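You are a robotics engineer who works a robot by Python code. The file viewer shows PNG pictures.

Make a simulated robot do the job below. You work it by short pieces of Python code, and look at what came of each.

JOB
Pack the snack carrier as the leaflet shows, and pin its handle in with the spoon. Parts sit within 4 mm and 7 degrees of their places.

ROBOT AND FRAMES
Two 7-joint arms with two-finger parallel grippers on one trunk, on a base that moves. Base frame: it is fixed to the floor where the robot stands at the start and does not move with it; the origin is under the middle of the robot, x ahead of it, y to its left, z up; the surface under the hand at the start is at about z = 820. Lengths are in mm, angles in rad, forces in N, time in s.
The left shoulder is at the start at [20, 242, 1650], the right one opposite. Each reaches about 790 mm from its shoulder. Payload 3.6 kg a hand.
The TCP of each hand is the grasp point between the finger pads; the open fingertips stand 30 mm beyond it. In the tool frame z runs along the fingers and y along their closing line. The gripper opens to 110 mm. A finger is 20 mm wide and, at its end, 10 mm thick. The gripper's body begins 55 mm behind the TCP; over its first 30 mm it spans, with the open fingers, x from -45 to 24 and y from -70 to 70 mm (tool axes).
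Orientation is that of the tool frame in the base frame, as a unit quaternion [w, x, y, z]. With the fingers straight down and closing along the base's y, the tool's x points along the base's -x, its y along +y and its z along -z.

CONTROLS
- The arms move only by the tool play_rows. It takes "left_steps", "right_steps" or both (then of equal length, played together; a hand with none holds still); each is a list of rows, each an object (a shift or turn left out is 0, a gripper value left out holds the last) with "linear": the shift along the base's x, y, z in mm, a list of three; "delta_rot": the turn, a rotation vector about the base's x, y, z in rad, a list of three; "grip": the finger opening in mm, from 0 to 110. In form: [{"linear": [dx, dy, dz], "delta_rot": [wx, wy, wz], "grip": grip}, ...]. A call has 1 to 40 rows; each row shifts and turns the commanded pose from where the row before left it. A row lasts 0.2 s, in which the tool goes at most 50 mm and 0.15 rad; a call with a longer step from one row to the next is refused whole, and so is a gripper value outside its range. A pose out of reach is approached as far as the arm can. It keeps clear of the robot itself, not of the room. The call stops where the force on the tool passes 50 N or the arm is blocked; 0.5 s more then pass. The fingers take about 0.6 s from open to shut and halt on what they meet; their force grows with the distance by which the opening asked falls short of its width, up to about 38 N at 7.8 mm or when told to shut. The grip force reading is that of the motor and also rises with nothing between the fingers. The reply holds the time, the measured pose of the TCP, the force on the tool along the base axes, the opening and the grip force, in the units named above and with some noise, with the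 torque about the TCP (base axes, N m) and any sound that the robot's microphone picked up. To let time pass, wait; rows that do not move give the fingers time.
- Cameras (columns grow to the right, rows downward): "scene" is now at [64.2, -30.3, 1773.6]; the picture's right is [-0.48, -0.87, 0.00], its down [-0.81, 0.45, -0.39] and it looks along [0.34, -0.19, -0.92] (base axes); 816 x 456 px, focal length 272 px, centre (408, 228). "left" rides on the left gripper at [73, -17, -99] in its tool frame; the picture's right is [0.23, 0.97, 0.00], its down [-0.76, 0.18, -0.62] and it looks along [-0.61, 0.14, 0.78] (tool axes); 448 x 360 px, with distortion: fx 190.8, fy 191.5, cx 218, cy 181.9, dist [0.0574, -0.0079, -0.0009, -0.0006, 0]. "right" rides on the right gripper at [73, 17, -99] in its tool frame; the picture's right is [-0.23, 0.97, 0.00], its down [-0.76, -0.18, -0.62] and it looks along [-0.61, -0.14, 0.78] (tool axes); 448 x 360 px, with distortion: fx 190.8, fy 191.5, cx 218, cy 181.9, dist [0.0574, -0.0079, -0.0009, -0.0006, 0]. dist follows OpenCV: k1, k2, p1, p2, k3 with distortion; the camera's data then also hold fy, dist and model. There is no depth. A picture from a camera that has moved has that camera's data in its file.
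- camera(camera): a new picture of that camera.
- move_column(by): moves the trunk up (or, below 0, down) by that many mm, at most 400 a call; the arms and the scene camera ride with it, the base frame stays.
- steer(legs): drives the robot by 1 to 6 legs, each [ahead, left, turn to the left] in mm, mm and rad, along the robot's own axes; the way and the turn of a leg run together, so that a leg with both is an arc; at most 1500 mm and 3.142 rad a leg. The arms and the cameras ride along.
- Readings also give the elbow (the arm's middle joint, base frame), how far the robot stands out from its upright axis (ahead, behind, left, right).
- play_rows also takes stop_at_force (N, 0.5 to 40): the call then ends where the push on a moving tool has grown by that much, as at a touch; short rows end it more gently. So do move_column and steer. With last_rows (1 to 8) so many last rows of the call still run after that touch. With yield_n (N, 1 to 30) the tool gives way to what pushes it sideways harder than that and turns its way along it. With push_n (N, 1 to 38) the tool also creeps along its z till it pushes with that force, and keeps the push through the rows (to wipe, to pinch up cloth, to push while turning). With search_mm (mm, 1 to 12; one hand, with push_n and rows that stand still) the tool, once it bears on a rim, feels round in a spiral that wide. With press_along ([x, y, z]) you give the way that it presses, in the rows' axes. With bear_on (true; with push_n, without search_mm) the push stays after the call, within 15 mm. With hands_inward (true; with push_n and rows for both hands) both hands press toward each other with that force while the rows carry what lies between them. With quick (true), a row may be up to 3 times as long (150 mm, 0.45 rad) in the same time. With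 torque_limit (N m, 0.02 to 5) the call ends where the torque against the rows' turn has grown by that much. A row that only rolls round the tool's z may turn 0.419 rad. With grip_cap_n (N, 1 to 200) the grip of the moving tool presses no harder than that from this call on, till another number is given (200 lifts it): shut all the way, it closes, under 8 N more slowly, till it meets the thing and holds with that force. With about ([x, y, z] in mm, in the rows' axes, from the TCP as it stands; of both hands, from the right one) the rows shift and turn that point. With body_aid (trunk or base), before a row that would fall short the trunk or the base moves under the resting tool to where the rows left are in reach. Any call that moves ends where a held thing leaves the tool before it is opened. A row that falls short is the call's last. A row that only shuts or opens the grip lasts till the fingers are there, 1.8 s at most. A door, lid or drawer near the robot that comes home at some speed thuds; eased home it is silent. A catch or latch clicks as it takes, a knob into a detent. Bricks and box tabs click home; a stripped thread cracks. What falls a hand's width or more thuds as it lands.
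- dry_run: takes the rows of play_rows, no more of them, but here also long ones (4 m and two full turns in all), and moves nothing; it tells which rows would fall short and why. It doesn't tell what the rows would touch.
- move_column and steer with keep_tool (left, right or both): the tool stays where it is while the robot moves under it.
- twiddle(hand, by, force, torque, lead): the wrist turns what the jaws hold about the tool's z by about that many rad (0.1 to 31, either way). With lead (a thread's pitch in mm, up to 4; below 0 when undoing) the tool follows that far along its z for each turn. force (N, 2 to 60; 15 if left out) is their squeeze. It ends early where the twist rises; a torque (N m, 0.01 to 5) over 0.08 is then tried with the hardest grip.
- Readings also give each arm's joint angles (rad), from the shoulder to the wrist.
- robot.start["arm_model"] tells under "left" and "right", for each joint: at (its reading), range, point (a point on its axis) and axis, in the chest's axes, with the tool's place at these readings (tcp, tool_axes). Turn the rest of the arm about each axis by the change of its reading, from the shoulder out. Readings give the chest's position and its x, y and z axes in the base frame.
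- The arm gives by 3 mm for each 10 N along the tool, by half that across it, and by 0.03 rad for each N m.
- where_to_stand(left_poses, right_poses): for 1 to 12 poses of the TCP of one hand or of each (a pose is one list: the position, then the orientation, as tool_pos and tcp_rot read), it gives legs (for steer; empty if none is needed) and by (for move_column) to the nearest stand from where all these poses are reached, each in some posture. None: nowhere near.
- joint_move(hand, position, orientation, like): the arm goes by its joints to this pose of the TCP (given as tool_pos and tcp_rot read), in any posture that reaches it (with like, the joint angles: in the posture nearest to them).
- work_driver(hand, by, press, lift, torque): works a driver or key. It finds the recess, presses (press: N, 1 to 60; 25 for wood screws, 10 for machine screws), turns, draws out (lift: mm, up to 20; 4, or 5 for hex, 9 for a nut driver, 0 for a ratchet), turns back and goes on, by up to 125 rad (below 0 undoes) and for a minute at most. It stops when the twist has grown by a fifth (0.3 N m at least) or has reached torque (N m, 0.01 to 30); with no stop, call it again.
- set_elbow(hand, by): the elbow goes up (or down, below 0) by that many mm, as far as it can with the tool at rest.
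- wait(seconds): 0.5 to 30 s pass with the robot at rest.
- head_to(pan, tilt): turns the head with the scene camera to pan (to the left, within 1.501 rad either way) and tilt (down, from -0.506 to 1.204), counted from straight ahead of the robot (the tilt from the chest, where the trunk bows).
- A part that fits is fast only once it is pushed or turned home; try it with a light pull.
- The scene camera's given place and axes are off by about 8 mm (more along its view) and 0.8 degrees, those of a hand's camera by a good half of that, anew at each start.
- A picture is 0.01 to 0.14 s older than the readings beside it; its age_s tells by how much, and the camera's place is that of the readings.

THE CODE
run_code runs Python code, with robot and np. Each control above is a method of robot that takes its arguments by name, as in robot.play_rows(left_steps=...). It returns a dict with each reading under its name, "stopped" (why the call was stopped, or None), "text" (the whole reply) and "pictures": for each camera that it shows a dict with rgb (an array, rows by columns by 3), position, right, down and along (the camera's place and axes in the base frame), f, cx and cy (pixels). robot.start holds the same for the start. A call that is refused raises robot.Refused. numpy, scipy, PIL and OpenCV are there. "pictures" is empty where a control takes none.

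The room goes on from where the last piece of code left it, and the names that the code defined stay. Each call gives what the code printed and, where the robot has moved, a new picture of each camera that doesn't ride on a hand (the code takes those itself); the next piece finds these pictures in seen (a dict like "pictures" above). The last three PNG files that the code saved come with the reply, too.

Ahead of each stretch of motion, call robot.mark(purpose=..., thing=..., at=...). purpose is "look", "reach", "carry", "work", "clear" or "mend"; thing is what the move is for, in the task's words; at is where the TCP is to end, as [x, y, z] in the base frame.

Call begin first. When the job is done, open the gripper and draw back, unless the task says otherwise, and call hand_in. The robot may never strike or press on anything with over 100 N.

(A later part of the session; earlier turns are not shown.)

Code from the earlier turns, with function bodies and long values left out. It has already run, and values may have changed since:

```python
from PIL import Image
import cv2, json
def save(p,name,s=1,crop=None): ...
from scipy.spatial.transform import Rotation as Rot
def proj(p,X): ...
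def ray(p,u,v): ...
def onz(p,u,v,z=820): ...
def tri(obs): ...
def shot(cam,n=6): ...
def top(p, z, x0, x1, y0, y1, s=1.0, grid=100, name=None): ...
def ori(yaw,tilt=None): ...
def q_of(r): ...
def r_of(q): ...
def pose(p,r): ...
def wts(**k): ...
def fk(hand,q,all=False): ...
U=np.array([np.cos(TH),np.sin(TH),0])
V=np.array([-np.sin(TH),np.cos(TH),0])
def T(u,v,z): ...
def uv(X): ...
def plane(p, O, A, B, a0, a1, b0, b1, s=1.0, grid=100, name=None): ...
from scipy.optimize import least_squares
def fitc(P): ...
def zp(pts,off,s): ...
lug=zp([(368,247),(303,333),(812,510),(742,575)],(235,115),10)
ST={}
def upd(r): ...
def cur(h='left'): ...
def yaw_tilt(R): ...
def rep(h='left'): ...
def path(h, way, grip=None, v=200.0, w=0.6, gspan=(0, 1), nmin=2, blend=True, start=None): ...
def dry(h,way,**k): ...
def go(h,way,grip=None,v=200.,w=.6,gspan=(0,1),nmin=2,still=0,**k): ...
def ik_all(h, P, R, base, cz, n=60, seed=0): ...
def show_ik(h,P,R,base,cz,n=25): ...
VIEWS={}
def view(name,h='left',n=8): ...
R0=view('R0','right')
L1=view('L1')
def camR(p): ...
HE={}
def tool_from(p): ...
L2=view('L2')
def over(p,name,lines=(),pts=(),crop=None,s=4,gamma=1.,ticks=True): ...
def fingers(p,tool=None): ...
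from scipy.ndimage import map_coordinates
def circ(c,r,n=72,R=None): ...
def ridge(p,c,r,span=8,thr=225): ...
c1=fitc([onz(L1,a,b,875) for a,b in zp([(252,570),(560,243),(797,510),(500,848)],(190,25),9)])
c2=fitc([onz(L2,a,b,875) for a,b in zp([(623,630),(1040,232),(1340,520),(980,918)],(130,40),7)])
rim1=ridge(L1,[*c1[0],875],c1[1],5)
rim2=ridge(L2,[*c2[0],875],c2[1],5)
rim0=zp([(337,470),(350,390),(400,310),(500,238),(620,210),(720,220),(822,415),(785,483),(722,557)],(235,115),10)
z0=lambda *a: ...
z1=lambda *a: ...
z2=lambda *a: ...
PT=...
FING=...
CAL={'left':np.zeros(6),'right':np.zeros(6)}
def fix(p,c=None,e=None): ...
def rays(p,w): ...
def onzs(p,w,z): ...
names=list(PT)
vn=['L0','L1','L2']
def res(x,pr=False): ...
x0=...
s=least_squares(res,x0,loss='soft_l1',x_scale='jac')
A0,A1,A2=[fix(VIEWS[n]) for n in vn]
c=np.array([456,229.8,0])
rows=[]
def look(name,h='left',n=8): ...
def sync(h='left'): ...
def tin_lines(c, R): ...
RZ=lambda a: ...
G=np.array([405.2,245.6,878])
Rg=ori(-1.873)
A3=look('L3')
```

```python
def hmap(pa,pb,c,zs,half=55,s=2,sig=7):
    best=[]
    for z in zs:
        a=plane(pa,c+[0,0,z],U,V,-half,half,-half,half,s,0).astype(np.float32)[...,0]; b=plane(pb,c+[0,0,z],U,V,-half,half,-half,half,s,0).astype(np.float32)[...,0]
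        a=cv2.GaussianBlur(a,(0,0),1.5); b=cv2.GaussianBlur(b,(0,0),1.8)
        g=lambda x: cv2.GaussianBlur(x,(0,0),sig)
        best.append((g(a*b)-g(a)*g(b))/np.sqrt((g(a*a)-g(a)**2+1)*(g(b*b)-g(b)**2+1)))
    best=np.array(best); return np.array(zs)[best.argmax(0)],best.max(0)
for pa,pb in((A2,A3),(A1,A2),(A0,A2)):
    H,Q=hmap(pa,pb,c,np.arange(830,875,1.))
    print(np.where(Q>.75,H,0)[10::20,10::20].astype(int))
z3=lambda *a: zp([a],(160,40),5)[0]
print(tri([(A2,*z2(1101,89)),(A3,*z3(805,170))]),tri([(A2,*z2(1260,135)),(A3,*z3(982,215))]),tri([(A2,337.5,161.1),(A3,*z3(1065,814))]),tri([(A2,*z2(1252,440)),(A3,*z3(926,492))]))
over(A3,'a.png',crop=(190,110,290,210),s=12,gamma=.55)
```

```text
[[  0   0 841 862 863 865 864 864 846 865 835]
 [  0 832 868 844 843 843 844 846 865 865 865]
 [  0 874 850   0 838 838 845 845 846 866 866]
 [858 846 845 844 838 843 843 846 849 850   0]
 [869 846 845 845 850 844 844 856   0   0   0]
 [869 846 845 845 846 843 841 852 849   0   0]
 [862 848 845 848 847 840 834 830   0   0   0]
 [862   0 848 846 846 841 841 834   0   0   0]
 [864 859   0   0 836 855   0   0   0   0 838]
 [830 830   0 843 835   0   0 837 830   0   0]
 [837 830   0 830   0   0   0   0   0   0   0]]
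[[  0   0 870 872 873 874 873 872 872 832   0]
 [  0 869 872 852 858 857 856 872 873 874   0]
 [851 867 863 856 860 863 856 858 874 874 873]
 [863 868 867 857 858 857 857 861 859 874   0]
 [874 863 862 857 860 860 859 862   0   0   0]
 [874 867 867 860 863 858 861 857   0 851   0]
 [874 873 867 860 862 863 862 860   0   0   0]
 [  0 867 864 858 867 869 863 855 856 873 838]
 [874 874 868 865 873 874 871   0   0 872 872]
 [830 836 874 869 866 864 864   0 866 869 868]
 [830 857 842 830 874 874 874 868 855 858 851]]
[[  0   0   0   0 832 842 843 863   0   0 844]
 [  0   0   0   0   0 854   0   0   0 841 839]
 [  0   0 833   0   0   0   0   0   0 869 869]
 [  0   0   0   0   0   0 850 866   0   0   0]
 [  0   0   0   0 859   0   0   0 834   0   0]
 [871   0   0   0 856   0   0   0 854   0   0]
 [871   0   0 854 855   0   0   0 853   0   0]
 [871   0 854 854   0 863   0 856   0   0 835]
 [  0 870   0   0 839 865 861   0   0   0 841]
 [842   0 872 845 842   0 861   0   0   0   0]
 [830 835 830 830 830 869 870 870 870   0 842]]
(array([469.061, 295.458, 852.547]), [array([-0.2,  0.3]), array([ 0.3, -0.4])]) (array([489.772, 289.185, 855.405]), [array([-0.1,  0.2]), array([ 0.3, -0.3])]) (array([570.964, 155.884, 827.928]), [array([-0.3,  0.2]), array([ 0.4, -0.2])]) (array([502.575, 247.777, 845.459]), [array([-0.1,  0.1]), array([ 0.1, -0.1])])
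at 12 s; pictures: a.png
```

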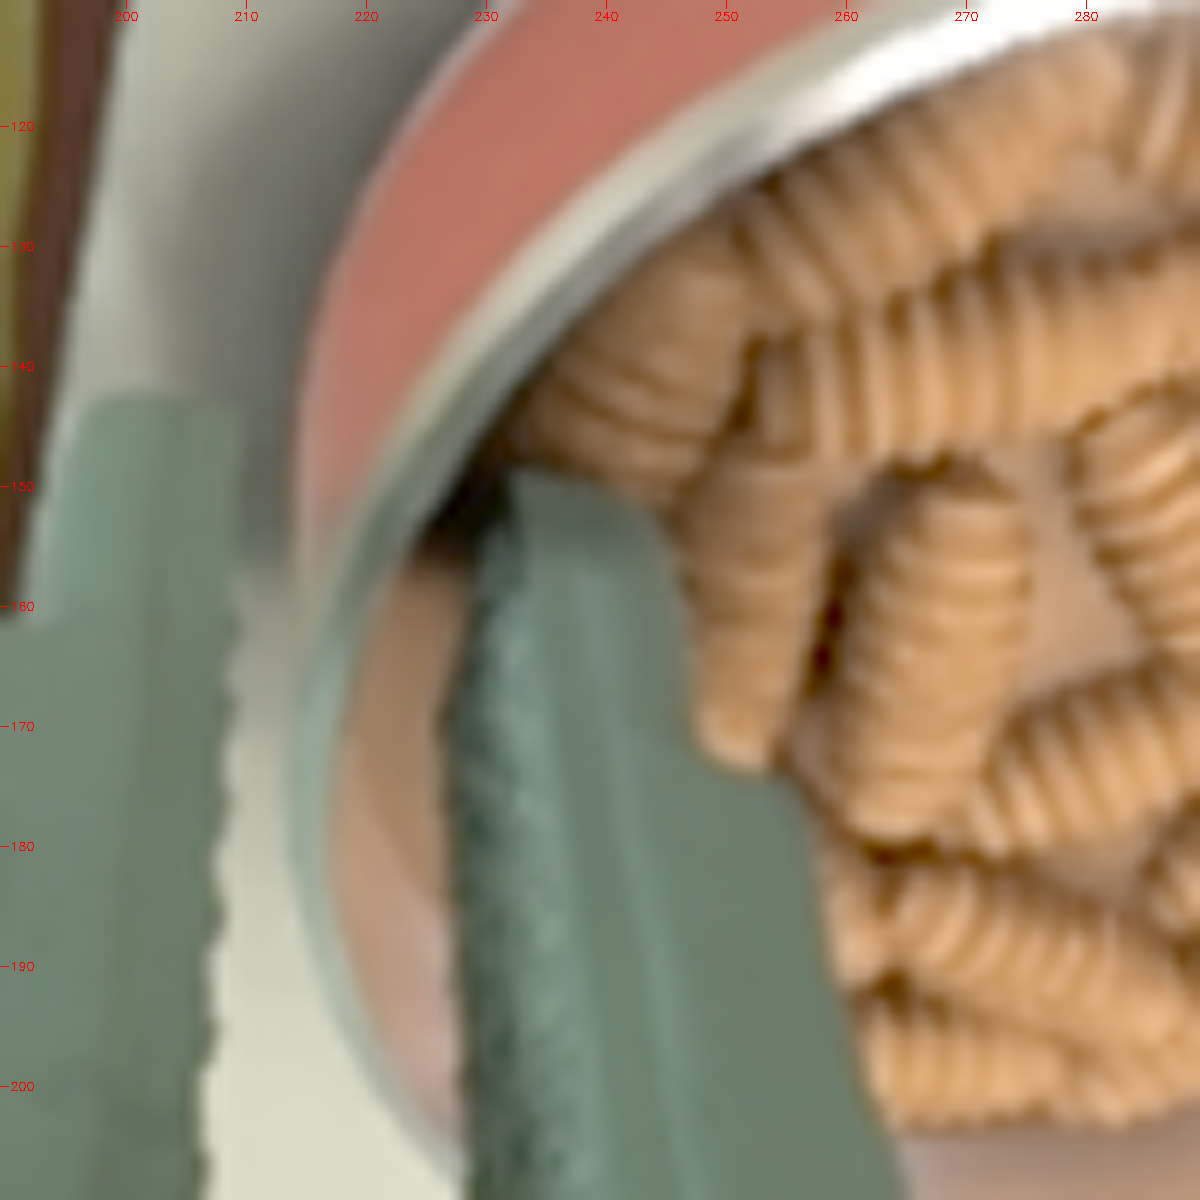

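```python
r=upd(robot.wait(seconds=0.5)); rep()
A4=look('L4')
print(np.abs(A4['rgb'].astype(int)-A3['rgb']).mean())
def lk(pa,pb,pts,z):
    out=[]
    for X in pts:
        X=np.array(X,float); a=plane(pa,X,U,V,-10,10,-10,10,4,0)[...,1].astype(np.float32); b=plane(pb,X,U,V,-15,15,-15,15,4,0)[...,1].astype(np.float32)
        m=cv2.matchTemplate(b,a,cv2.TM_CCOEFF_NORMED); i,j=np.unravel_index(m.argmax(),m.shape); out.append(((20-i)/4,(20-j)/4,round(float(m.max()),2)))
    return out
print(lk(A3,A4,[[466,297,862],[567,161,834],[456,230,850]],0))
PT['gear'].append(('L3',*z3(1065,814))); PT['la'].append(('L3',*z3(805,170))); PT['lb'].append(('L3',*z3(982,215))); PT['s1'].append(('L3',*z3(926,492)))
rim3=zp([(279,690),(300,590),(385,478),(520,382),(640,337),(760,322),(880,340),(980,412),(1031,530),(1012,650),(930,772),(820,855),(700,902),(580,920)],(160,40),5)
vn=['L0','L1','L2','L3']
def res(x,pr=False):
    c=x[:6]; Vv={n:fix(VIEWS[n],c,x[10+6*i:16+6*i]) for i,n in enumerate(vn)}; o=[c[:3]/2.5,c[3:]/.005]
    for i in range(4): o+=[x[10+6*i:13+6*i]/[.7,1.2,1.5,.7][i],x[13+6*i:16+6*i]/[.002,.003,.004,.002][i]]
    for n,X,w in FING:
        a,b=Vv[n]['tool']; e=proj(Vv[n],a+b.apply(X))-w; o.append(e/.8)
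        if pr: print('f',e)
    for n,w,sg in(('L0',rim0,1.5),('L1',rim1,1.),('L2',rim2,.7),('L3',rim3,.5)):
        e=np.linalg.norm(onzs(Vv[n],w,x[8])[:,:2]-x[6:8],axis=1)-x[9]; o.append(e/sg)
        if pr: print(n,len(w),e.mean(),e.std())
    for i,k in enumerate(names):
        es=[proj(Vv[n],x[34+3*i:37+3*i])-[a,b] for n,a,b in PT[k]]; o+= [e/.4 for e in es]
        if pr: print(k,x[34+3*i:37+3*i],np.round(es,1).tolist())
    return np.concatenate(o)
x0=np.r_[s.x[:28],np.zeros(6),s.x[28:]]
s2=least_squares(res,x0,loss='soft_l1',x_scale='jac'); res(s2.x,True); print(s2.x[:10],s2.x[10:34].reshape(4,6))
```

```text
stop None | left [405.3, 247.5, 886.6] (-1.8762, array([-0.   , -0.003])) F [0.4, -0.4, 0.3] M [0.0, 0.0, 0.03] w 16.0 0.1
   q [0.496, 0.435, -0.958, 1.051, 1.096, -1.326, -1.002] elbow [174.2, 351.1, 1219.7] base [-1.2, 1.9, -0.001] chest [3.8, -0.6, 1471.7] t 12.2
L4 tool [404.175 246.047 885.695] (-1.875, array([-0.001,  0.001]))
2.4516927083333333
[(np.float64(-0.5), np.float64(0.5), 1.0), (np.float64(-2.25), np.float64(1.75), 1.0), (np.float64(-0.75), np.float64(1.5), 0.96)]
f [ 0.023 -0.066]
f [-0.106 -0.26 ]
f [-0.016 -0.522]
f [-0.451  0.34 ]
f [0.989 0.468]
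f [-0.236 -0.614]
f [-1.132  1.209]
L0 9 0.17648089966307148 0.7188840342384734
L1 41 -0.005314601505811927 0.21950541690332712
L2 41 -0.018639372219641636 0.16733101345873827
L3 14 0.028596802724253325 0.33639825109936417
gear [566.786 160.297 832.002] [[-0.0, -0.5], [0.2, -0.1], [-0.1, -0.1], [0.1, 0.1]]
corner [368.629  88.106 818.607] [[-0.4, 0.4], [-0.2, -0.5], [-0.2, 0.1]]
la [465.696 297.16  860.913] [[-0.0, 0.1], [-0.1, 0.1], [0.0, -0.1], [0.1, -0.1]]
lb [486.416 290.783 861.503] [[0.0, 0.0], [-0.0, 0.1], [0.0, 0.1], [-0.0, -0.1]]
lc [424.997 167.716 862.367] [[0.3, 0.1], [0.2, -0.2]]
ld [446.224 161.392 863.931] [[0.5, 0.1], [0.2, -0.4]]
plate [552.339  33.511 821.289] [[0.0, -0.0], [-0.0, 0.0]]
s1 [498.501 251.261 852.112] [[0.4, 0.0], [-0.0, -0.5], [-0.1, 0.3]]
s2 [442.841 218.993 853.565] [[-0.4, 0.1], [0.2, -0.1]]
[  0.474  -1.474   1.869  -0.003   0.005  -0.003 455.398 229.503 867.274
  53.845] [[-0.429  0.099 -0.24  -0.     0.002  0.001]
 [ 0.373 -1.593  0.421 -0.001 -0.001 -0.   ]
 [-0.623  0.369 -0.081 -0.001  0.002  0.   ]
 [ 0.436  0.154  0.111 -0.    -0.001 -0.   ]]
at 12 s; pictures: scene
```

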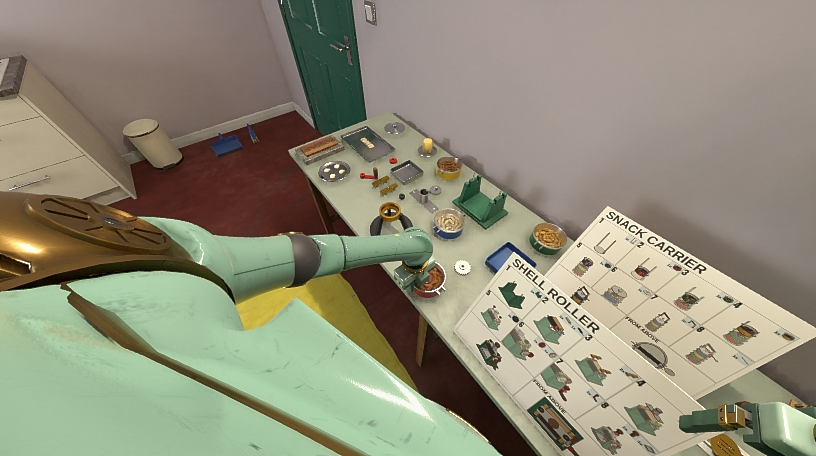

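```python
CAL['left']=s2.x[:6].copy()
pts=[[466,297,861],[567,160,832],[456,230,852],[369,88,820],[552,33,821]]
print(np.array(lk(fix(VIEWS['L3']),fix(VIEWS['L4']),pts,0)))
def withread(n):
    p=dict(VIEWS[n]); p['tool']=(p['tp'],p['tr']); return fix(p)
print(np.array(lk(withread('L3'),withread('L4'),pts,0)))
for i in range(3):
    r=robot.camera(camera='left'); p=r['pictures']['left']; print(r['text'],r['taken'],p['position'],p['along'],p['age_s'])
for n in ('L0','L1','L2','L3','L4'):
    p=VIEWS[n]; a,b=tool_from(p); print(n,p['tp']-a,(p['tr']*b.inv()).as_rotvec()*1000)
g3=VIEWS['L3']['rgb'][...,1].astype(np.float32); g4=VIEWS['L4']['rgb'][...,1].astype(np.float32)
P0=cv2.goodFeaturesToTrack(g3,25,.02,25); P1,st,er=cv2.calcOpticalFlowPyrLK(g3.astype(np.uint8),g4.astype(np.uint8),P0,None,winSize=(13,13),maxLevel=0)
print(np.c_[P0[:,0],(P1-P0)[:,0]])
```

```text
[[-0.5   0.5   1.  ]
 [-2.25  1.5   1.  ]
 [-0.75  1.5   0.96]
 [-1.    3.25  0.52]
 [-3.25  3.75  0.98]]
[[ 0.   -0.25  1.  ]
 [-1.    0.5   1.  ]
 [ 0.    0.5   0.96]
 [ 0.    1.75  0.54]
 [-1.25  1.5   0.99]]
taken  [410.2 322.  984.6] [-0.047 -0.622 -0.782] 0.026
taken  [410.2 322.  984.6] [-0.047 -0.622 -0.782] 0.026
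taken  [410.2 322.  984.6] [-0.047 -0.622 -0.782] 0.026
L0 [ 0. -0.  0.] [-0. -0. -0.]
L1 [-0.188 -0.288  1.106] [-4.871 -0.008 -0.997]
L2 [ 0.453  2.101 -1.532] [-3.036  0.403 -2.558]
L3 [1.024 2.44  0.656] [-2.569  1.648 -2.486]
L4 [1.125 1.453 0.905] [-3.368 -0.372 -1.158]
[[386.    181.      0.221   0.206]
 [369.    204.      0.195   0.329]
 [270.    223.      0.198   0.31 ]
 [342.    205.      0.222   0.284]
 [263.    349.     -0.033  -0.018]
 [307.     99.      0.377   0.883]
 [229.    225.     -0.052  -0.052]
 [340.    106.      0.518   0.434]
 [149.     64.     -0.135  -0.173]
 [218.    346.      0.017  -0.021]
 [122.     59.      0.188  -0.065]
 [318.     75.      0.543   0.723]
 [403.    294.      0.147   0.106]
 [ 40.    132.      0.56    0.041]
 [354.     84.      0.457   0.597]
 [424.    322.      0.112  -0.089]
 [316.    147.      0.289   0.399]
 [ 88.     84.      0.635  -0.26 ]
 [264.    190.      0.236   0.354]
 [132.    208.      0.253  -0.001]
 [289.    146.      0.383   0.463]
 [292.    186.      0.302   0.183]
 [  2.    192.      0.176   0.058]
 [361.    180.      0.277   0.287]
 [311.    264.      0.015   0.075]]
at 12 s; pictures: none, as the robot has not moved
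```

```python
for n in ('L0','L1','L2','L3','L4','R0'): VIEWS[n]['tool']=(VIEWS[n]['tp'],VIEWS[n]['tr'])
s3=least_squares(res,s2.x,loss='soft_l1',x_scale='jac'); print(s2.cost,s3.cost,s3.x[:10],s3.x[10:34].reshape(4,6)); CAL['left']=s3.x[:6].copy()
def look(name,h='left',n=8):
    p=view(name,h,n); p['tool']=(p['tp'],p['tr']); return fix(p)
cc=s3.x[6:9]; G=cc-53.4*Rg.apply([0,1,0]); G[2]=879; print(G)
go('left',[(G,None)],v=8,stop_at_force=6,still=2)
A5=look('L5')
over(A5,'a.png',tin_lines(cc,RZ(-1.873))+fingers(A5,A5['tool']),crop=(160,40,420,280),s=5)
```

```text
17.832761495526196 17.570707006297674 [ -0.085  -1.55    1.796  -0.005   0.008  -0.001 456.171 230.545 866.737
  54.063] [[-0.141  0.208 -0.008  0.     0.     0.001]
 [ 0.581  0.305  0.251  0.001 -0.001 -0.   ]
 [-0.536  0.128  1.605 -0.001  0.001  0.001]
 [ 0.071 -0.371 -0.351 -0.    -0.    -0.   ]]
[405.191 246.438 879.   ]
stop stopped in row 4 (left hand): the force on the tool changed by as much as was asked; the commanded pose now lies on the row's line, as far along as the tool got | left [405.6, 247.6, 886.6] (-1.8762, array([-0.   , -0.003])) F [0.8, -0.2, 1.1] M [0.0, -0.03, -0.04] w 16.1 0.1
   q [0.497, 0.435, -0.958, 1.047, 1.096, -1.326, -1.004] elbow [175.1, 351.5, 1220.1] base [-1.2, 1.9, -0.001] chest [3.6, -0.5, 1471.7] t 13.5
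   >> left joints allow a turn about the tool's z of: [2.094, -4.538]
   >> stopped in row 4 (left hand): the force on the tool changed by as much as was asked; the commanded pose now lies on the row's line, as far along as the tool got
at 14 s; pictures: scene, a.png
```

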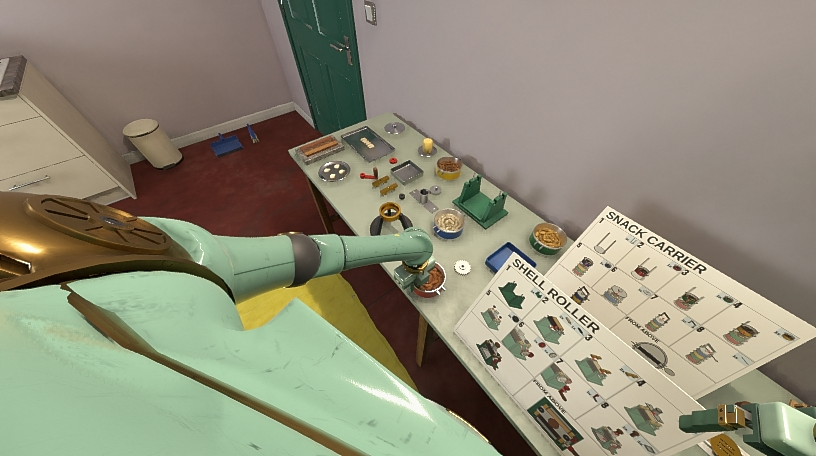

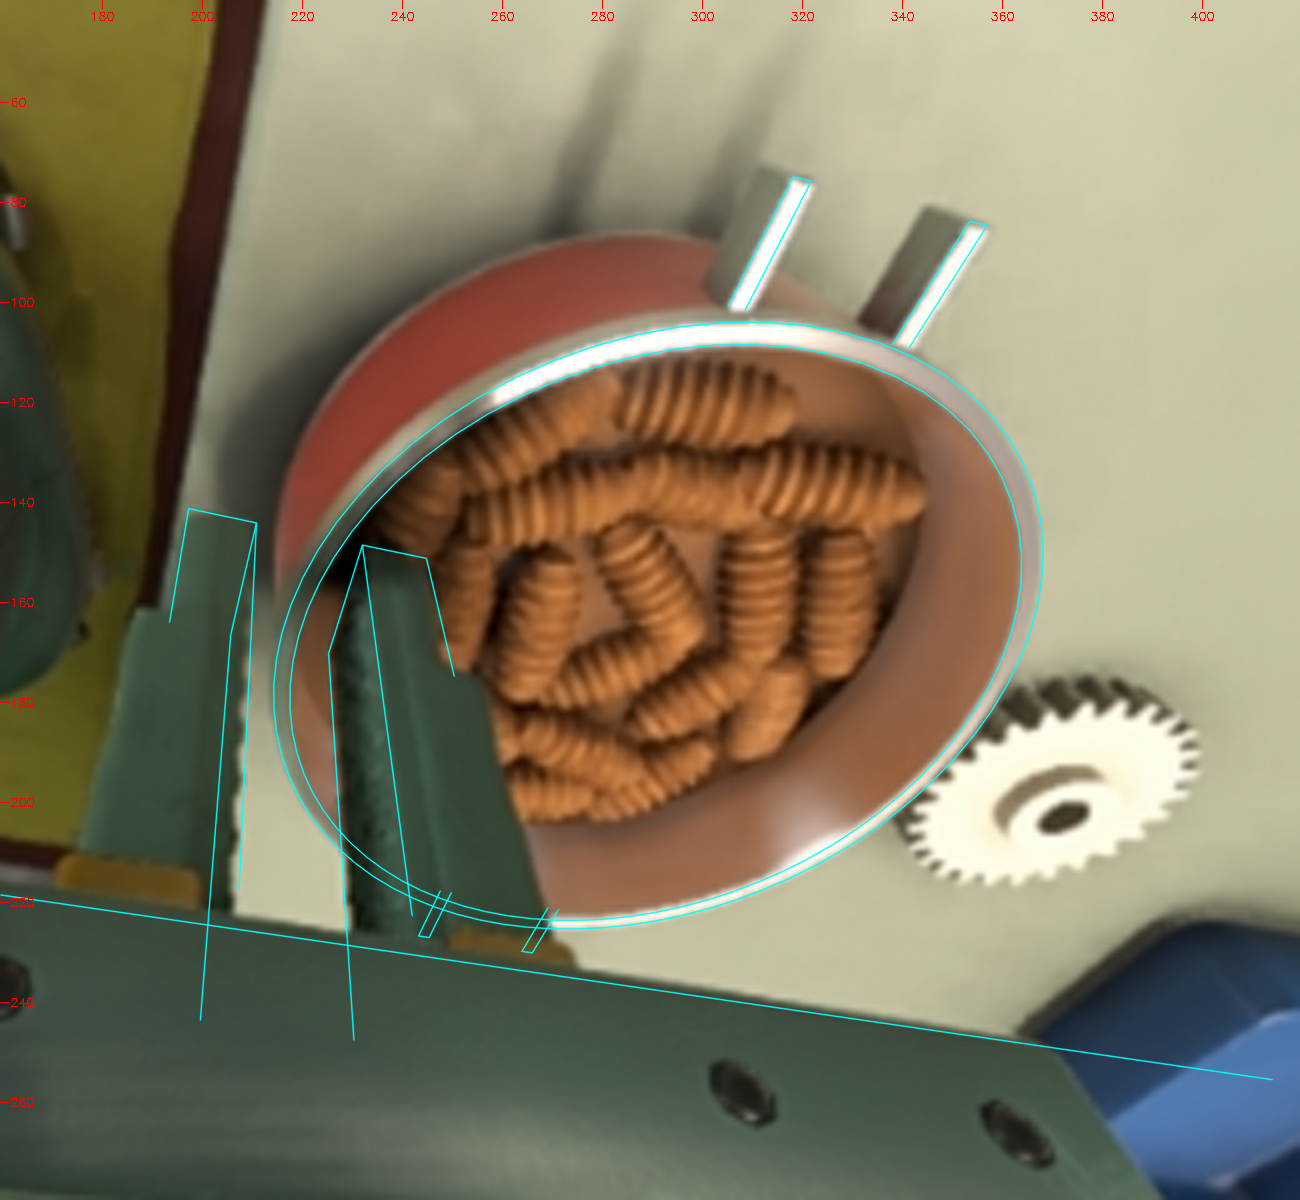

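```python
def grip(w,h='left',n=3,**k):
    r=upd(robot.play_rows(**{h+'_steps':[{'grip':w}]+[{'linear':[0,0,0]}]*(n-1)},**k)); rep(h); return r
grip(0)
A6=look('L6')
robot.mark(purpose='carry',thing='red tin',at=[197,-508,890])
p,R_=cur()
go('left',[(p+[0,0,50],None)],v=70,still=3)
A7=look('L7')
over(A6,'a.png',tin_lines(cc,RZ(-1.873)),crop=(160,40,420,280),s=5)
over(A7,'b.png',tin_lines(cc+A7['tp']-A6['tp'],RZ(-1.873)),crop=(160,40,420,280),s=5)
```

```text
stop None | left [405.7, 247.8, 886.6] (-1.8746, array([-0.   , -0.003])) F [0.0, 0.9, 1.3] M [0.02, 0.0, 0.05] w 4.2 37.5
   q [0.497, 0.435, -0.958, 1.047, 1.096, -1.326, -1.002] elbow [175.1, 351.5, 1220.1] base [-1.2, 1.9, -0.001] chest [3.8, -0.4, 1471.7] t 14.5
   >> left joints allow a turn about the tool's z of: [2.094, -4.538]
stop None | left [404.0, 246.3, 936.1] (-1.8762, array([-0.003, -0.002])) F [0.6, 1.1, -1.8] M [0.05, 0.1, 0.0] w 4.2 38.3
   q [0.494, 0.532, -0.937, 1.292, 1.18, -1.517, -0.848] elbow [168.2, 381.0, 1229.0] base [-1.2, 1.9, -0.001] chest [4.0, -0.4, 1471.7] t 16.4
   >> left joints allow a turn about the tool's z of: [2.269, -4.363]
at 16 s; pictures: scene, a.png, b.png
```

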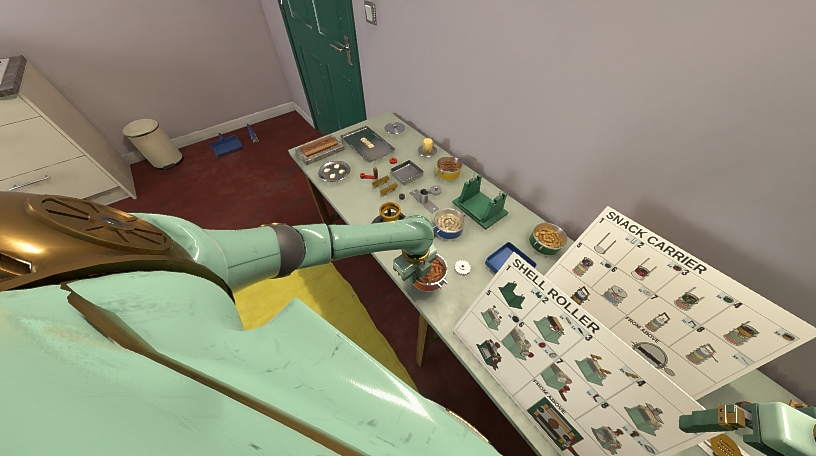

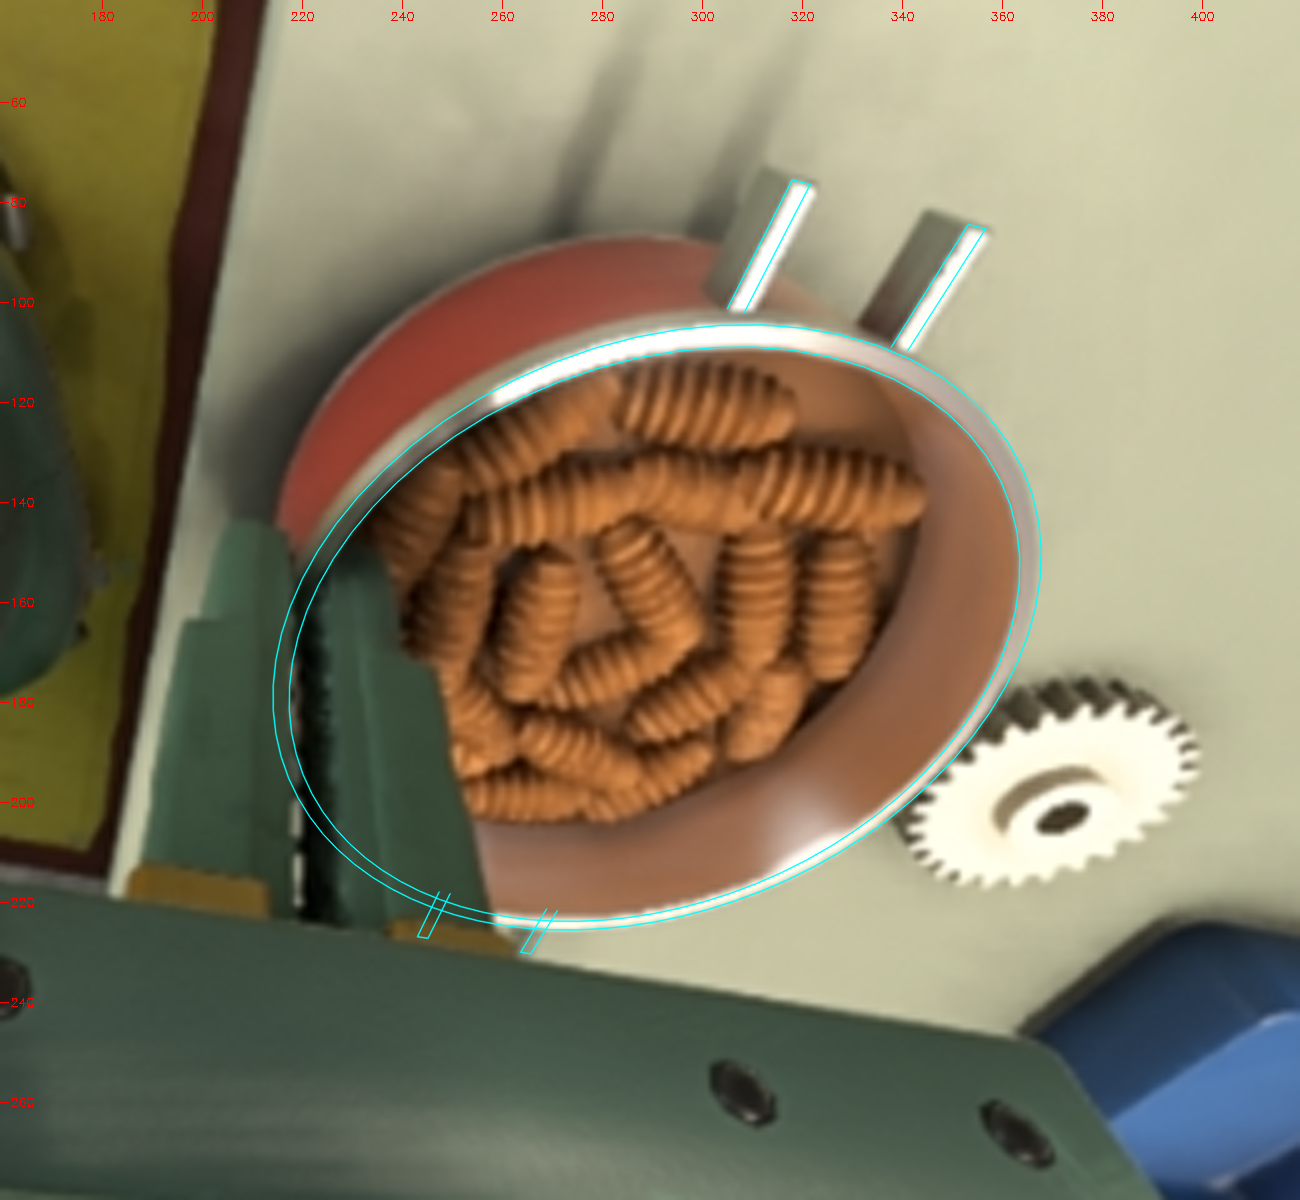

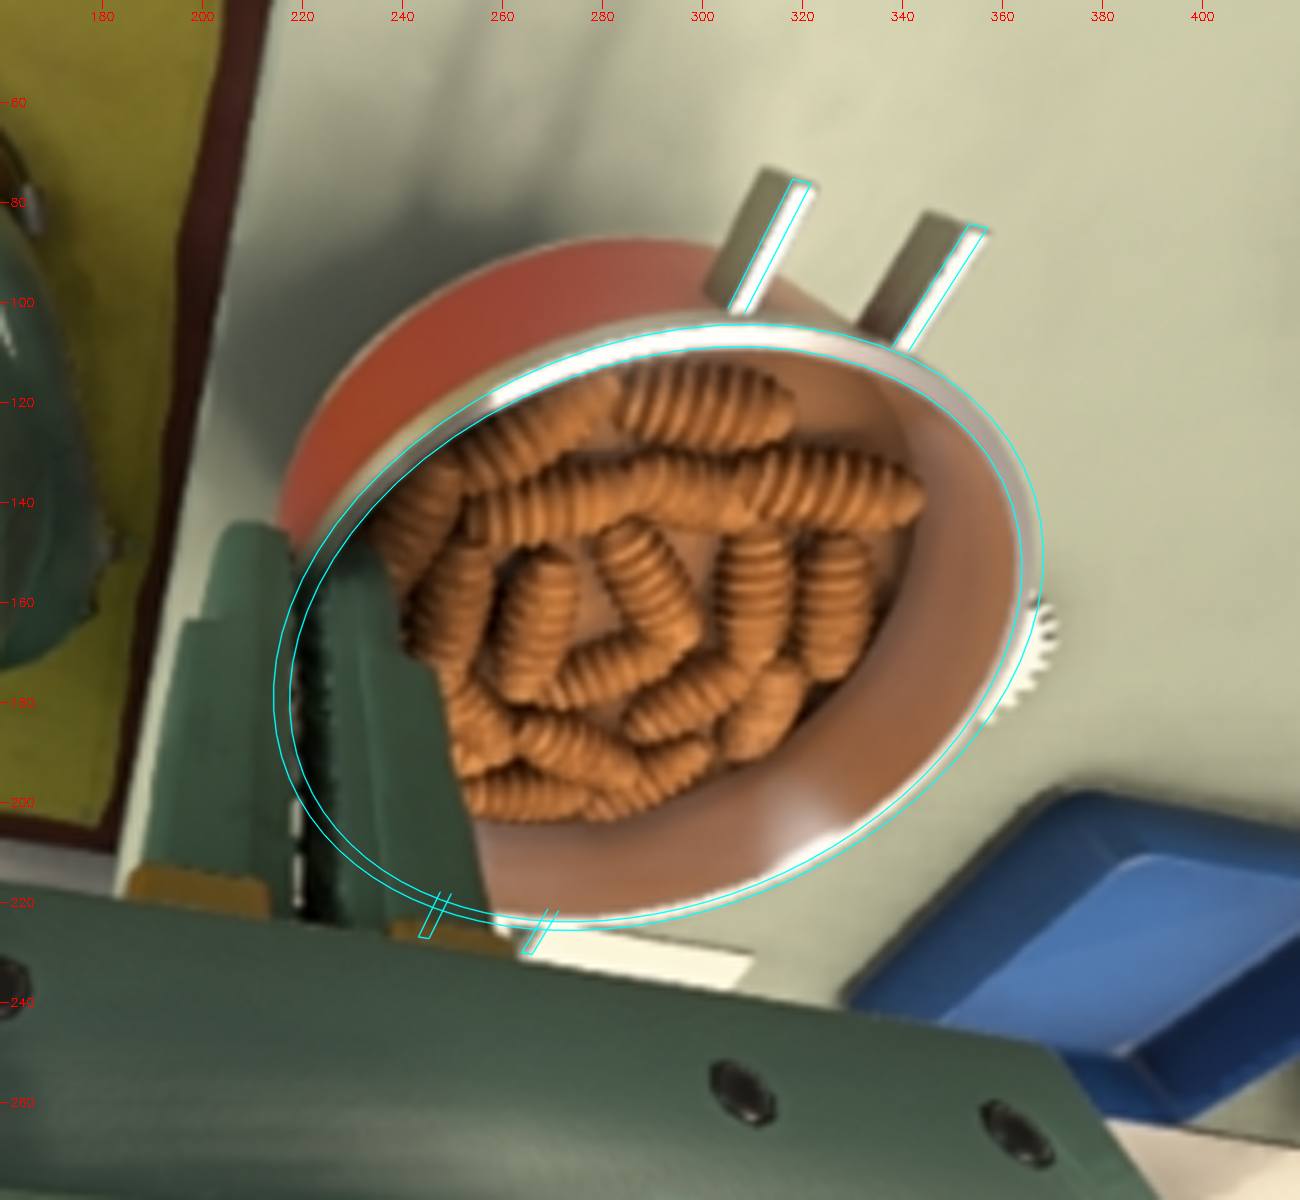

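```python
a,b=A6['tool']; TIN_T=(b.inv().apply(cc-a), b.inv()*RZ(-1.873+np.pi)); print(TIN_T[0],TIN_T[1].as_matrix())
zr=lambda *a: zp([a],(0,0),7)[0]
f1=onz(R0,*zr(965,195),820); f2=onz(R0,*zr(1008,280),820); print(f1,f2,onz(R0,*zr(585,417),824))
print(fitc([onz(R0,*zr(*w),823) for w in [(530,0),(488,130),(600,437),(720,548),(870,591),(1000,520),(1033,400),(940,130),(820,8)]]))
def onplane(p,u,v,P0,n):
    d=ray(p,u,v); n=np.array(n,float); return p['position']+d*((np.array(P0)-p['position'])@n)/(d@n)
for yaw in (0,-.15,-.295):
    n=RZ(yaw).apply([0,1,0]); print(yaw,np.array([onplane(R0,*zr(*w),(f1+f2)/2,n) for w in [(360,222),(447,397),(327,278),(385,357),(425,268),(452,266),(478,342),(498,338)]]).round(1).tolist())
for bu,bv,hd,cz in[(-100,-180,-1.8,1471),(-100,-180,-1.8,1550),(-130,-180,-1.6,1471)]:
    B=T(bu,bv,0); print(bu,bv,hd,cz)
    for z in(890,1150): show_ik('left',[199,-493,z],ori(-1.87),(B[0],B[1],hd),cz,20)
```

```text
[-1.312 53.313 19.889] [[ 1.    -0.002 -0.003]
 [-0.002 -1.     0.   ]
 [-0.003 -0.    -1.   ]]
[ 238.801 -449.836  820.   ] [ 255.443 -447.459  820.   ] [ 259.007 -565.777  824.   ]
(array([ 249.316, -506.129]), np.float64(61.67083597681269), np.float64(0.34880273157444064))
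0 [[241.0, -448.6, 1042.3], [257.2, -448.6, 1046.4], [245.7, -448.6, 1053.4], [252.9, -448.6, 1052.4], [245.3, -448.6, 1035.9], [245.3, -448.6, 1030.6], [252.6, -448.6, 1034.5], [252.5, -448.6, 1030.2]]
-0.15 [[241.2, -447.7, 1043.7], [257.1, -450.2, 1044.1], [245.7, -448.4, 1053.7], [252.8, -449.5, 1051.1], [245.4, -448.4, 1036.4], [245.3, -448.4, 1031.1], [252.6, -449.5, 1033.2], [252.4, -449.5, 1028.8]]
-0.295 [[241.3, -446.9, 1045.0], [257.1, -451.7, 1041.8], [245.7, -448.2, 1054.0], [252.7, -450.3, 1049.9], [245.4, -448.1, 1036.8], [245.4, -448.1, 1031.5], [252.5, -450.3, 1031.9], [252.4, -450.2, 1027.6]]
-100 -180 -1.8 1471
19 solutions
  q [-0.03 -0.01  0.61  1.43  0.52 -1.68 -0.17] elbow [  94. -234. 1157.] uv [ 158. -197. 1157.]
  q [-0.15  0.23  0.3   1.43  0.76 -1.63  0.09] elbow [ 165. -219. 1167.] uv [ 221. -161. 1167.]
  q [-0.17  0.31  0.2   1.43  0.82 -1.6   0.17] elbow [ 187. -219. 1174.] uv [ 242. -156. 1174.]
  q [-0.19  0.48 -0.    1.43  0.93 -1.5   0.3 ] elbow [ 229. -228. 1192.] uv [ 286. -151. 1192.]
  q [-0.    0.9  -0.67  1.43  1.14 -1.13  0.59] elbow [ 304. -292. 1260.] uv [ 376. -191. 1260.]
18 solutions
  q [ 0.57 -0.34  1.07  2.2   0.53 -2.86 -0.17] elbow [ -35. -370. 1223.] uv [  74. -365. 1223.]
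  q [ 0.57 -0.34  1.07  2.2   0.53 -2.86 -0.17] elbow [ -35. -370. 1223.] uv [  74. -365. 1223.]
  q [-0.2   0.63  0.35  2.2   2.07 -2.86  1.37] elbow [ 276. -240. 1223.] uv [ 333. -149. 1223.]
  q [ 0.69 -0.4   1.19  2.2   0.18 -2.58 -0.52] elbow [ -55. -390. 1247.] uv [  61. -389. 1247.]
  q [ 0.21  1.62 -0.72  2.2   1.67 -1.34  0.97] elbow [ 382. -310. 1469.] uv [ 456. -185. 1469.]
-100 -180 -1.8 1550
20 solutions
  q [ 0.03  0.14  0.44  0.99  0.48 -1.27 -0.22] elbow [ 130. -263. 1242.] uv [ 201. -214. 1242.]
  q [ 0.22 -0.08  1.01  1.    0.09 -1.25 -0.59] elbow [  64. -297. 1246.] uv [ 148. -266. 1246.]
  q [-0.02  0.4  -0.08  0.99  0.8  -1.16  0.06] elbow [ 195. -266. 1260.] uv [ 264. -198. 1260.]
  q [ 0.13  0.69 -0.78  0.99  1.11 -0.9   0.32] elbow [ 249. -310. 1299.] uv [ 328. -225. 1299.]
19 solutions
  q [ 0.02 -0.03  0.65  2.04  1.18 -2.78  0.48] elbow [  85. -248. 1236.] uv [ 153. -213. 1236.]
  q [-0.08  0.11  0.54  2.04  1.34 -2.75  0.66] elbow [ 132. -230. 1239.] uv [ 193. -182. 1239.]
  q [ 0.19 -0.21  0.84  2.04  0.8  -2.65  0.08] elbow [  24. -282. 1248.] uv [ 105. -263. 1248.]
  q [ 0.49 -0.39  1.17  2.04  0.22 -2.31 -0.53] elbow [ -43. -342. 1290.] uv [  58. -340. 1290.]
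  q [-0.18  1.34 -0.4   2.04  1.47 -1.4   0.92] elbow [ 374. -297. 1462.] uv [ 444. -176. 1462.]
-130 -180 -1.6 1471
20 solutions
  q [ 0.16  0.06  0.42  1.2   0.48 -1.64 -0.21] elbow [  93. -238. 1167.] uv [ 158. -201. 1167.]
  q [ 0.1   0.3   0.04  1.2   0.78 -1.58  0.05] elbow [ 157. -223. 1176.] uv [ 215. -168. 1176.]
  q [ 0.34 -0.17  0.89  1.2   0.08 -1.56 -0.55] elbow [  30. -281. 1182.] uv [ 111. -260. 1182.]
  q [ 0.23  0.68 -0.65  1.2   1.14 -1.31  0.33] elbow [ 244. -248. 1227.] uv [ 306. -166. 1227.]
18 solutions
  q [ 0.57 -0.31  0.83  1.97  0.59 -2.86 -0.02] elbow [ -16. -338. 1224.] uv [  83. -329. 1224.]
  q [ 0.57 -0.31  0.83  1.97  0.59 -2.86 -0.02] elbow [ -16. -339. 1224.] uv [  83. -329. 1224.]
  q [ 0.15  0.63  0.05  1.97  2.   -2.86  1.25] elbow [ 246. -232. 1224.] uv [ 303. -150. 1224.]
  q [ 0.15  0.73 -0.03  1.97  1.9  -2.63  1.13] elbow [ 270. -230. 1243.] uv [ 325. -141. 1243.]
  q [ 0.45  1.21 -0.68  1.97  1.78 -1.84  0.92] elbow [ 347. -246. 1364.] uv [ 404. -134. 1364.]
at 16 s; pictures: none, as the robot has not moved
```

```python
def leg_to(b0,b1):
    d=RZ(-b0[2]).apply([b1[0]-b0[0],b1[1]-b0[1],0])[:2]; th=(b1[2]-b0[2]+np.pi)%(2*np.pi)-np.pi
    if abs(th)>1e-4:
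        M=np.array([[np.sin(th),-(1-np.cos(th))],[1-np.cos(th),np.sin(th)]])/th; d=np.linalg.solve(M,d)
    return [float(d[0]),float(d[1]),float(th)]
def sim(b0,legs,pts):
    b=np.array(b0,float); out=[]
    for l in legs:
        for i in range(50):
            b[2]+=l[2]/100; b[:2]+=RZ(b[2]).apply([l[0]/50,l[1]/50,0])[:2]; b[2]+=l[2]/100
            out.append([uv(RZ(b[2]).apply([*q,0])+[b[0],b[1],0])[:2] for q in pts])
    out=np.array(out); print('end',b)
    for i,q in enumerate(pts): print(q,'u',out[:,i,0].min().round(),out[:,i,0].max().round(),'v',out[:,i,1].min().round(),out[:,i,1].max().round())
def BS(u,v,h): X=T(u,v,0); return np.array([X[0],X[1],h])
def base(): return np.array(ST['robot x, y, heading'],float)
def rel(X,b): return RZ(-b[2]).apply(np.array(X,float)-[b[0],b[1],0])
def unrel(X,b): return RZ(b[2]).apply(X)+[b[0],b[1],0]
BF=BS(-90,-190,-1.8); mid=BS(-40,-70,-1.15)
legs=[leg_to(base(),mid),leg_to(mid,BF)]; print(legs)
sim(base(),legs,[(383,-404),(86,-505),(0,0),(266,408)])
Prel=rel([196,-500,1050],BF); print(Prel)
way=[([380,275,1010],ori(-1.6)),(unrel(Prel,base()),ori(-1.54-BF[2]))]
if 'every row' in dry('left',way):
    robot.mark(purpose='carry',thing='red tin',at=[197,-508,890])
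    go('left',way,w=.65)
    r=upd(robot.move_column(by=178,keep_tool='right')); rep(); rep('right'); print(ST['stands out'])
    A=look('L8'); save(A,'a.png',2)
```

```text
[[-17.990809466609193, -83.81344135209824, -1.149], [93.54457945083838, -93.57999897102913, -0.6500000000000004]]
end [-141.355 -155.628   -1.8  ]
(383, -404) u -468.0 476.0 v -643.0 -287.0
(86, -505) u -588.0 216.0 v -549.0 -309.0
(0, 0) u -90.0 -1.0 v -190.0 -0.0
(266, 408) u 145.0 444.0 v -429.0 464.0
[ 258.721  406.773 1050.   ]
20 every row is in reach
stop None | left [258.4, 409.2, 1050.0] (0.2567, array([-0.008, -0.001])) F [-0.6, 0.4, -1.2] M [-0.14, -0.03, 0.0] w 4.2 37.8
   q [-0.089, 1.312, -0.548, 2.011, 1.401, -1.347, 1.262] elbow [38.9, 540.7, 1373.1] base [-1.2, 1.9, -0.001] chest [3.8, -0.0, 1471.9] t 20.6
   >> left joints allow a turn about the tool's z of: [4.189, -1.745]
stop None | left [258.1, 409.5, 1227.7] (0.2547, array([-0.01 , -0.001])) F [-0.2, -0.1, -2.3] M [-0.09, -0.07, -0.01] w 4.2 38.0
   q [0.056, 1.353, -0.723, 2.009, 1.408, -1.302, 1.274] elbow [48.7, 542.5, 1559.8] base [-1.2, 1.9, -0.001] chest [0.2, 0.4, 1646.0] t 23.7
stop None | right [337.8, -333.4, 1144.1] (-0.0, array([-0.002,  0.   ])) F [-0.8, 0.7, -0.5] M [0.01, 0.04, 0.02] w 110.2 0.0
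   q [-0.003, 0.297, -0.01, 1.63, 0.951, -1.986, 0.682] elbow [46.4, -333.6, 1347.9] base [-1.2, 1.9, -0.001] chest [0.2, 0.4, 1646.0] t 23.7
[396.0, 270.0, 613.0, 403.0]
at 24 s; pictures: scene, a.png
```

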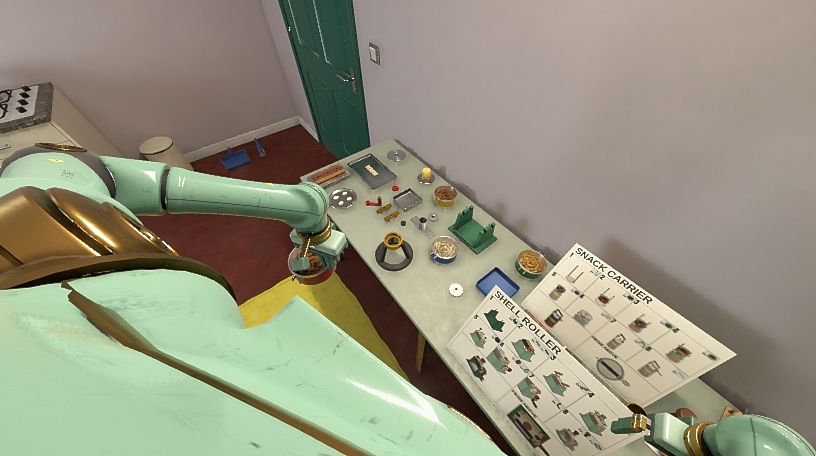

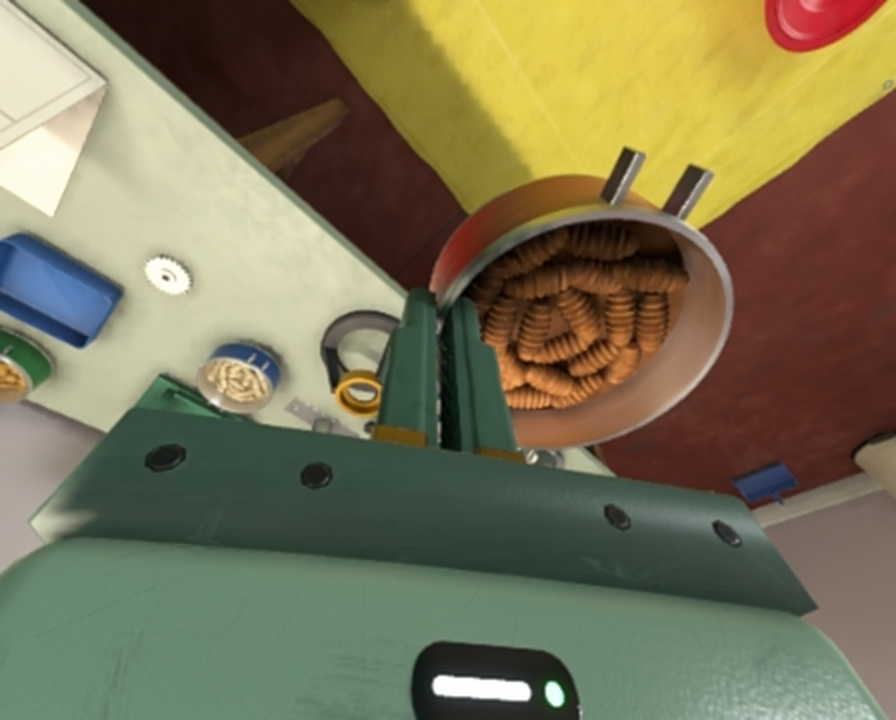

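```python
for z in (0,50,150,250): print(z,[uv(onz(A,a/2,b/2,z)).round() for a,b in[(766,5),(772,38),(805,51),(850,33),(880,2)]],fitc([uv(onz(A,a/2,b/2,z)) for a,b in[(766,5),(772,38),(805,51),(850,33),(880,2)]]))
print(uv(onz(A,338/2,99/2,0)),uv(onz(A,348/2,113/2,0)))
i1=plane(A,[0,0,0],U,V,-1100,600,-800,1800,.4,200); i2=plane(fix(VIEWS['L1']),[0,0,0],U,V,-1100,600,-800,1800,.4,200)
Image.fromarray(np.vstack([i1,i2])).save('a.png'); save(A,'b.png',8,(350,0,448,60))
```

```text
0 [array([-568.,  945.,    0.]), array([-559., 1023.,    0.]), array([-608., 1113.,    0.]), array([-694., 1155.,    0.]), array([-756., 1141.,    0.])] (array([-705.948, 1003.026]), np.float64(148.83358927361425), np.float64(2.2826805419630127))
50 [array([-544.,  925.,   50.]), array([-535., 1000.,   50.]), array([-583., 1086.,   50.]), array([-665., 1127.,   50.]), array([-725., 1113.,   50.])] (array([-676.479,  980.753]), np.float64(143.21925259257986), np.float64(2.1965727140163818))
150 [array([-495.,  884.,  150.]), array([-487.,  954.,  150.]), array([-531., 1033.,  150.]), array([-607., 1071.,  150.]), array([-662., 1058.,  150.])] (array([-617.543,  936.207]), np.float64(131.99057923052723), np.float64(2.0243570581232215))
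250 [array([-447.,  844.,  250.]), array([-439.,  907.,  250.]), array([-479.,  981.,  250.]), array([-549., 1015.,  250.]), array([-600., 1003.,  250.])] (array([-558.607,  891.661]), np.float64(120.76190586845352), np.float64(1.8521414022300402))
[320.203 289.529   0.   ] [326.415 327.932   0.   ]
at 24 s; pictures: a.png, b.png
```

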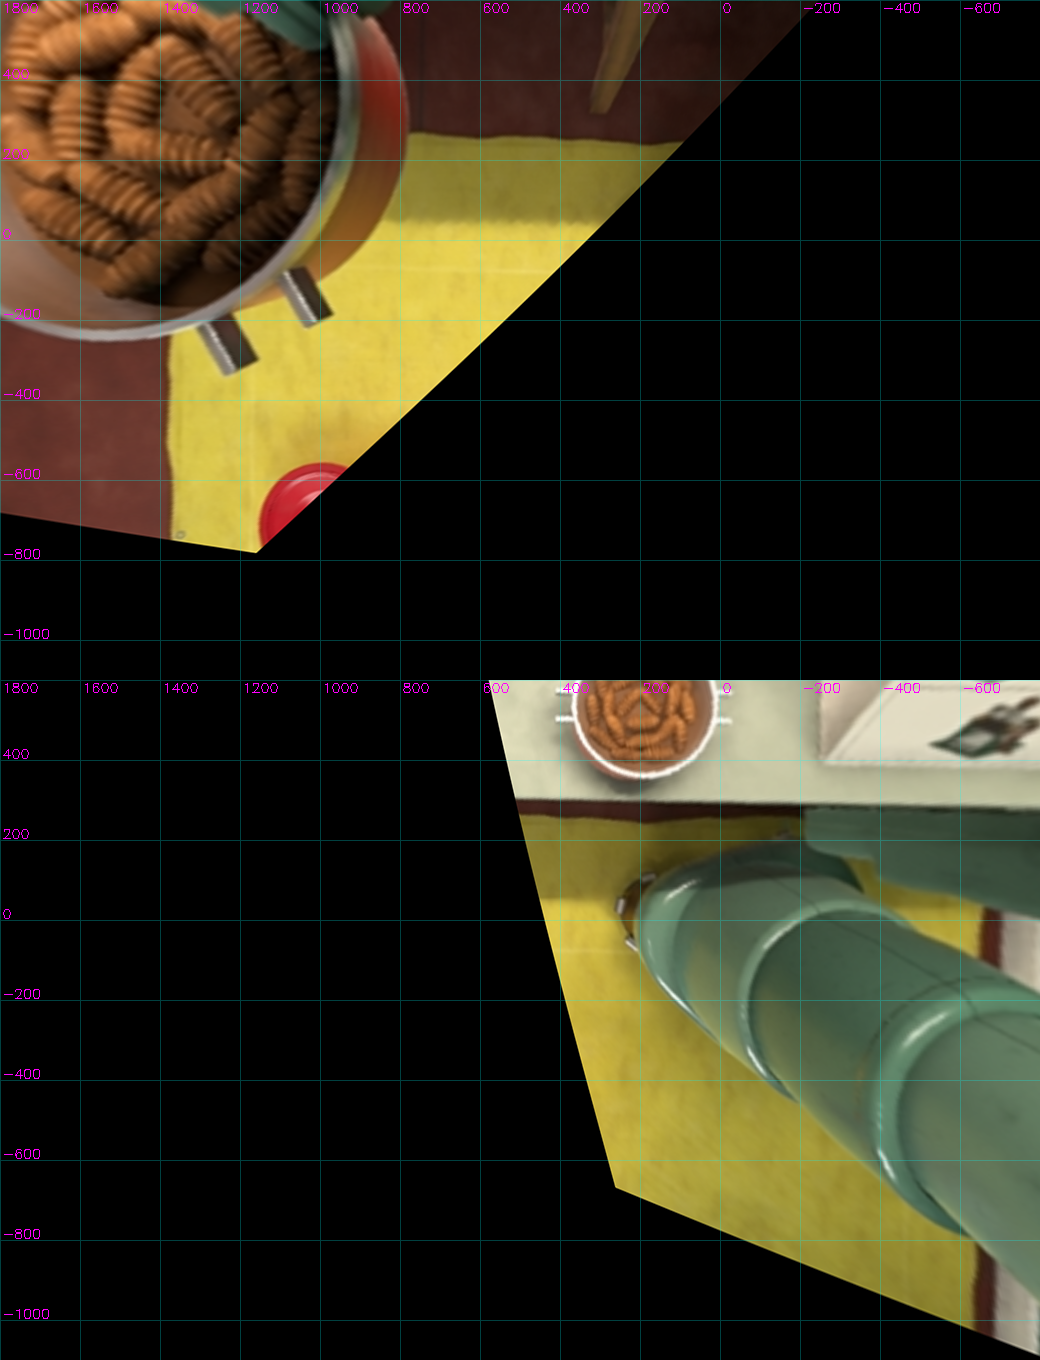

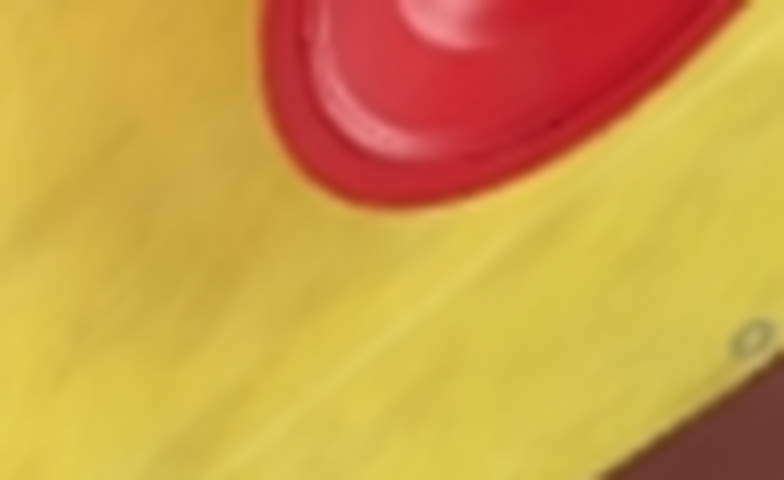

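```python
robot.mark(purpose='carry',thing='red tin',at=[197,-508,890])
r=upd(robot.steer(legs=legs)); rep(); print(ST['stands out'])
r=upd(robot.wait(seconds=.5)); rep()
F1=look('F1'); save(F1,'a.png',3)
S3=view('S3','scene'); save(S3,'b.png',2)
```

```text
stop None | left [200.7, -502.7, 1229.1] (-1.5482, array([-0.   ,  0.009])) F [-0.2, -0.4, -2.2] M [0.02, 0.13, 0.0] w 4.2 37.9
   q [0.056, 1.353, -0.723, 2.009, 1.41, -1.302, 1.272] elbow [378.8, -326.9, 1561.9] base [-135.2, -158.1, -1.804] chest [-139.4, -156.6, 1646.0] t 28.9
[395.0, 325.0, 615.0, 402.0]
stop None | left [200.2, -502.9, 1229.3] (-1.5482, array([-0.   ,  0.009])) F [-0.4, 0.5, -1.7] M [-0.03, 0.12, -0.01] w 4.2 38.3
   q [0.056, 1.353, -0.723, 2.009, 1.412, -1.304, 1.272] elbow [379.2, -328.5, 1558.7] base [-135.1, -158.1, -1.804] chest [-137.6, -157.6, 1647.7] t 29.4
at 29 s; pictures: scene, a.png, b.png
```

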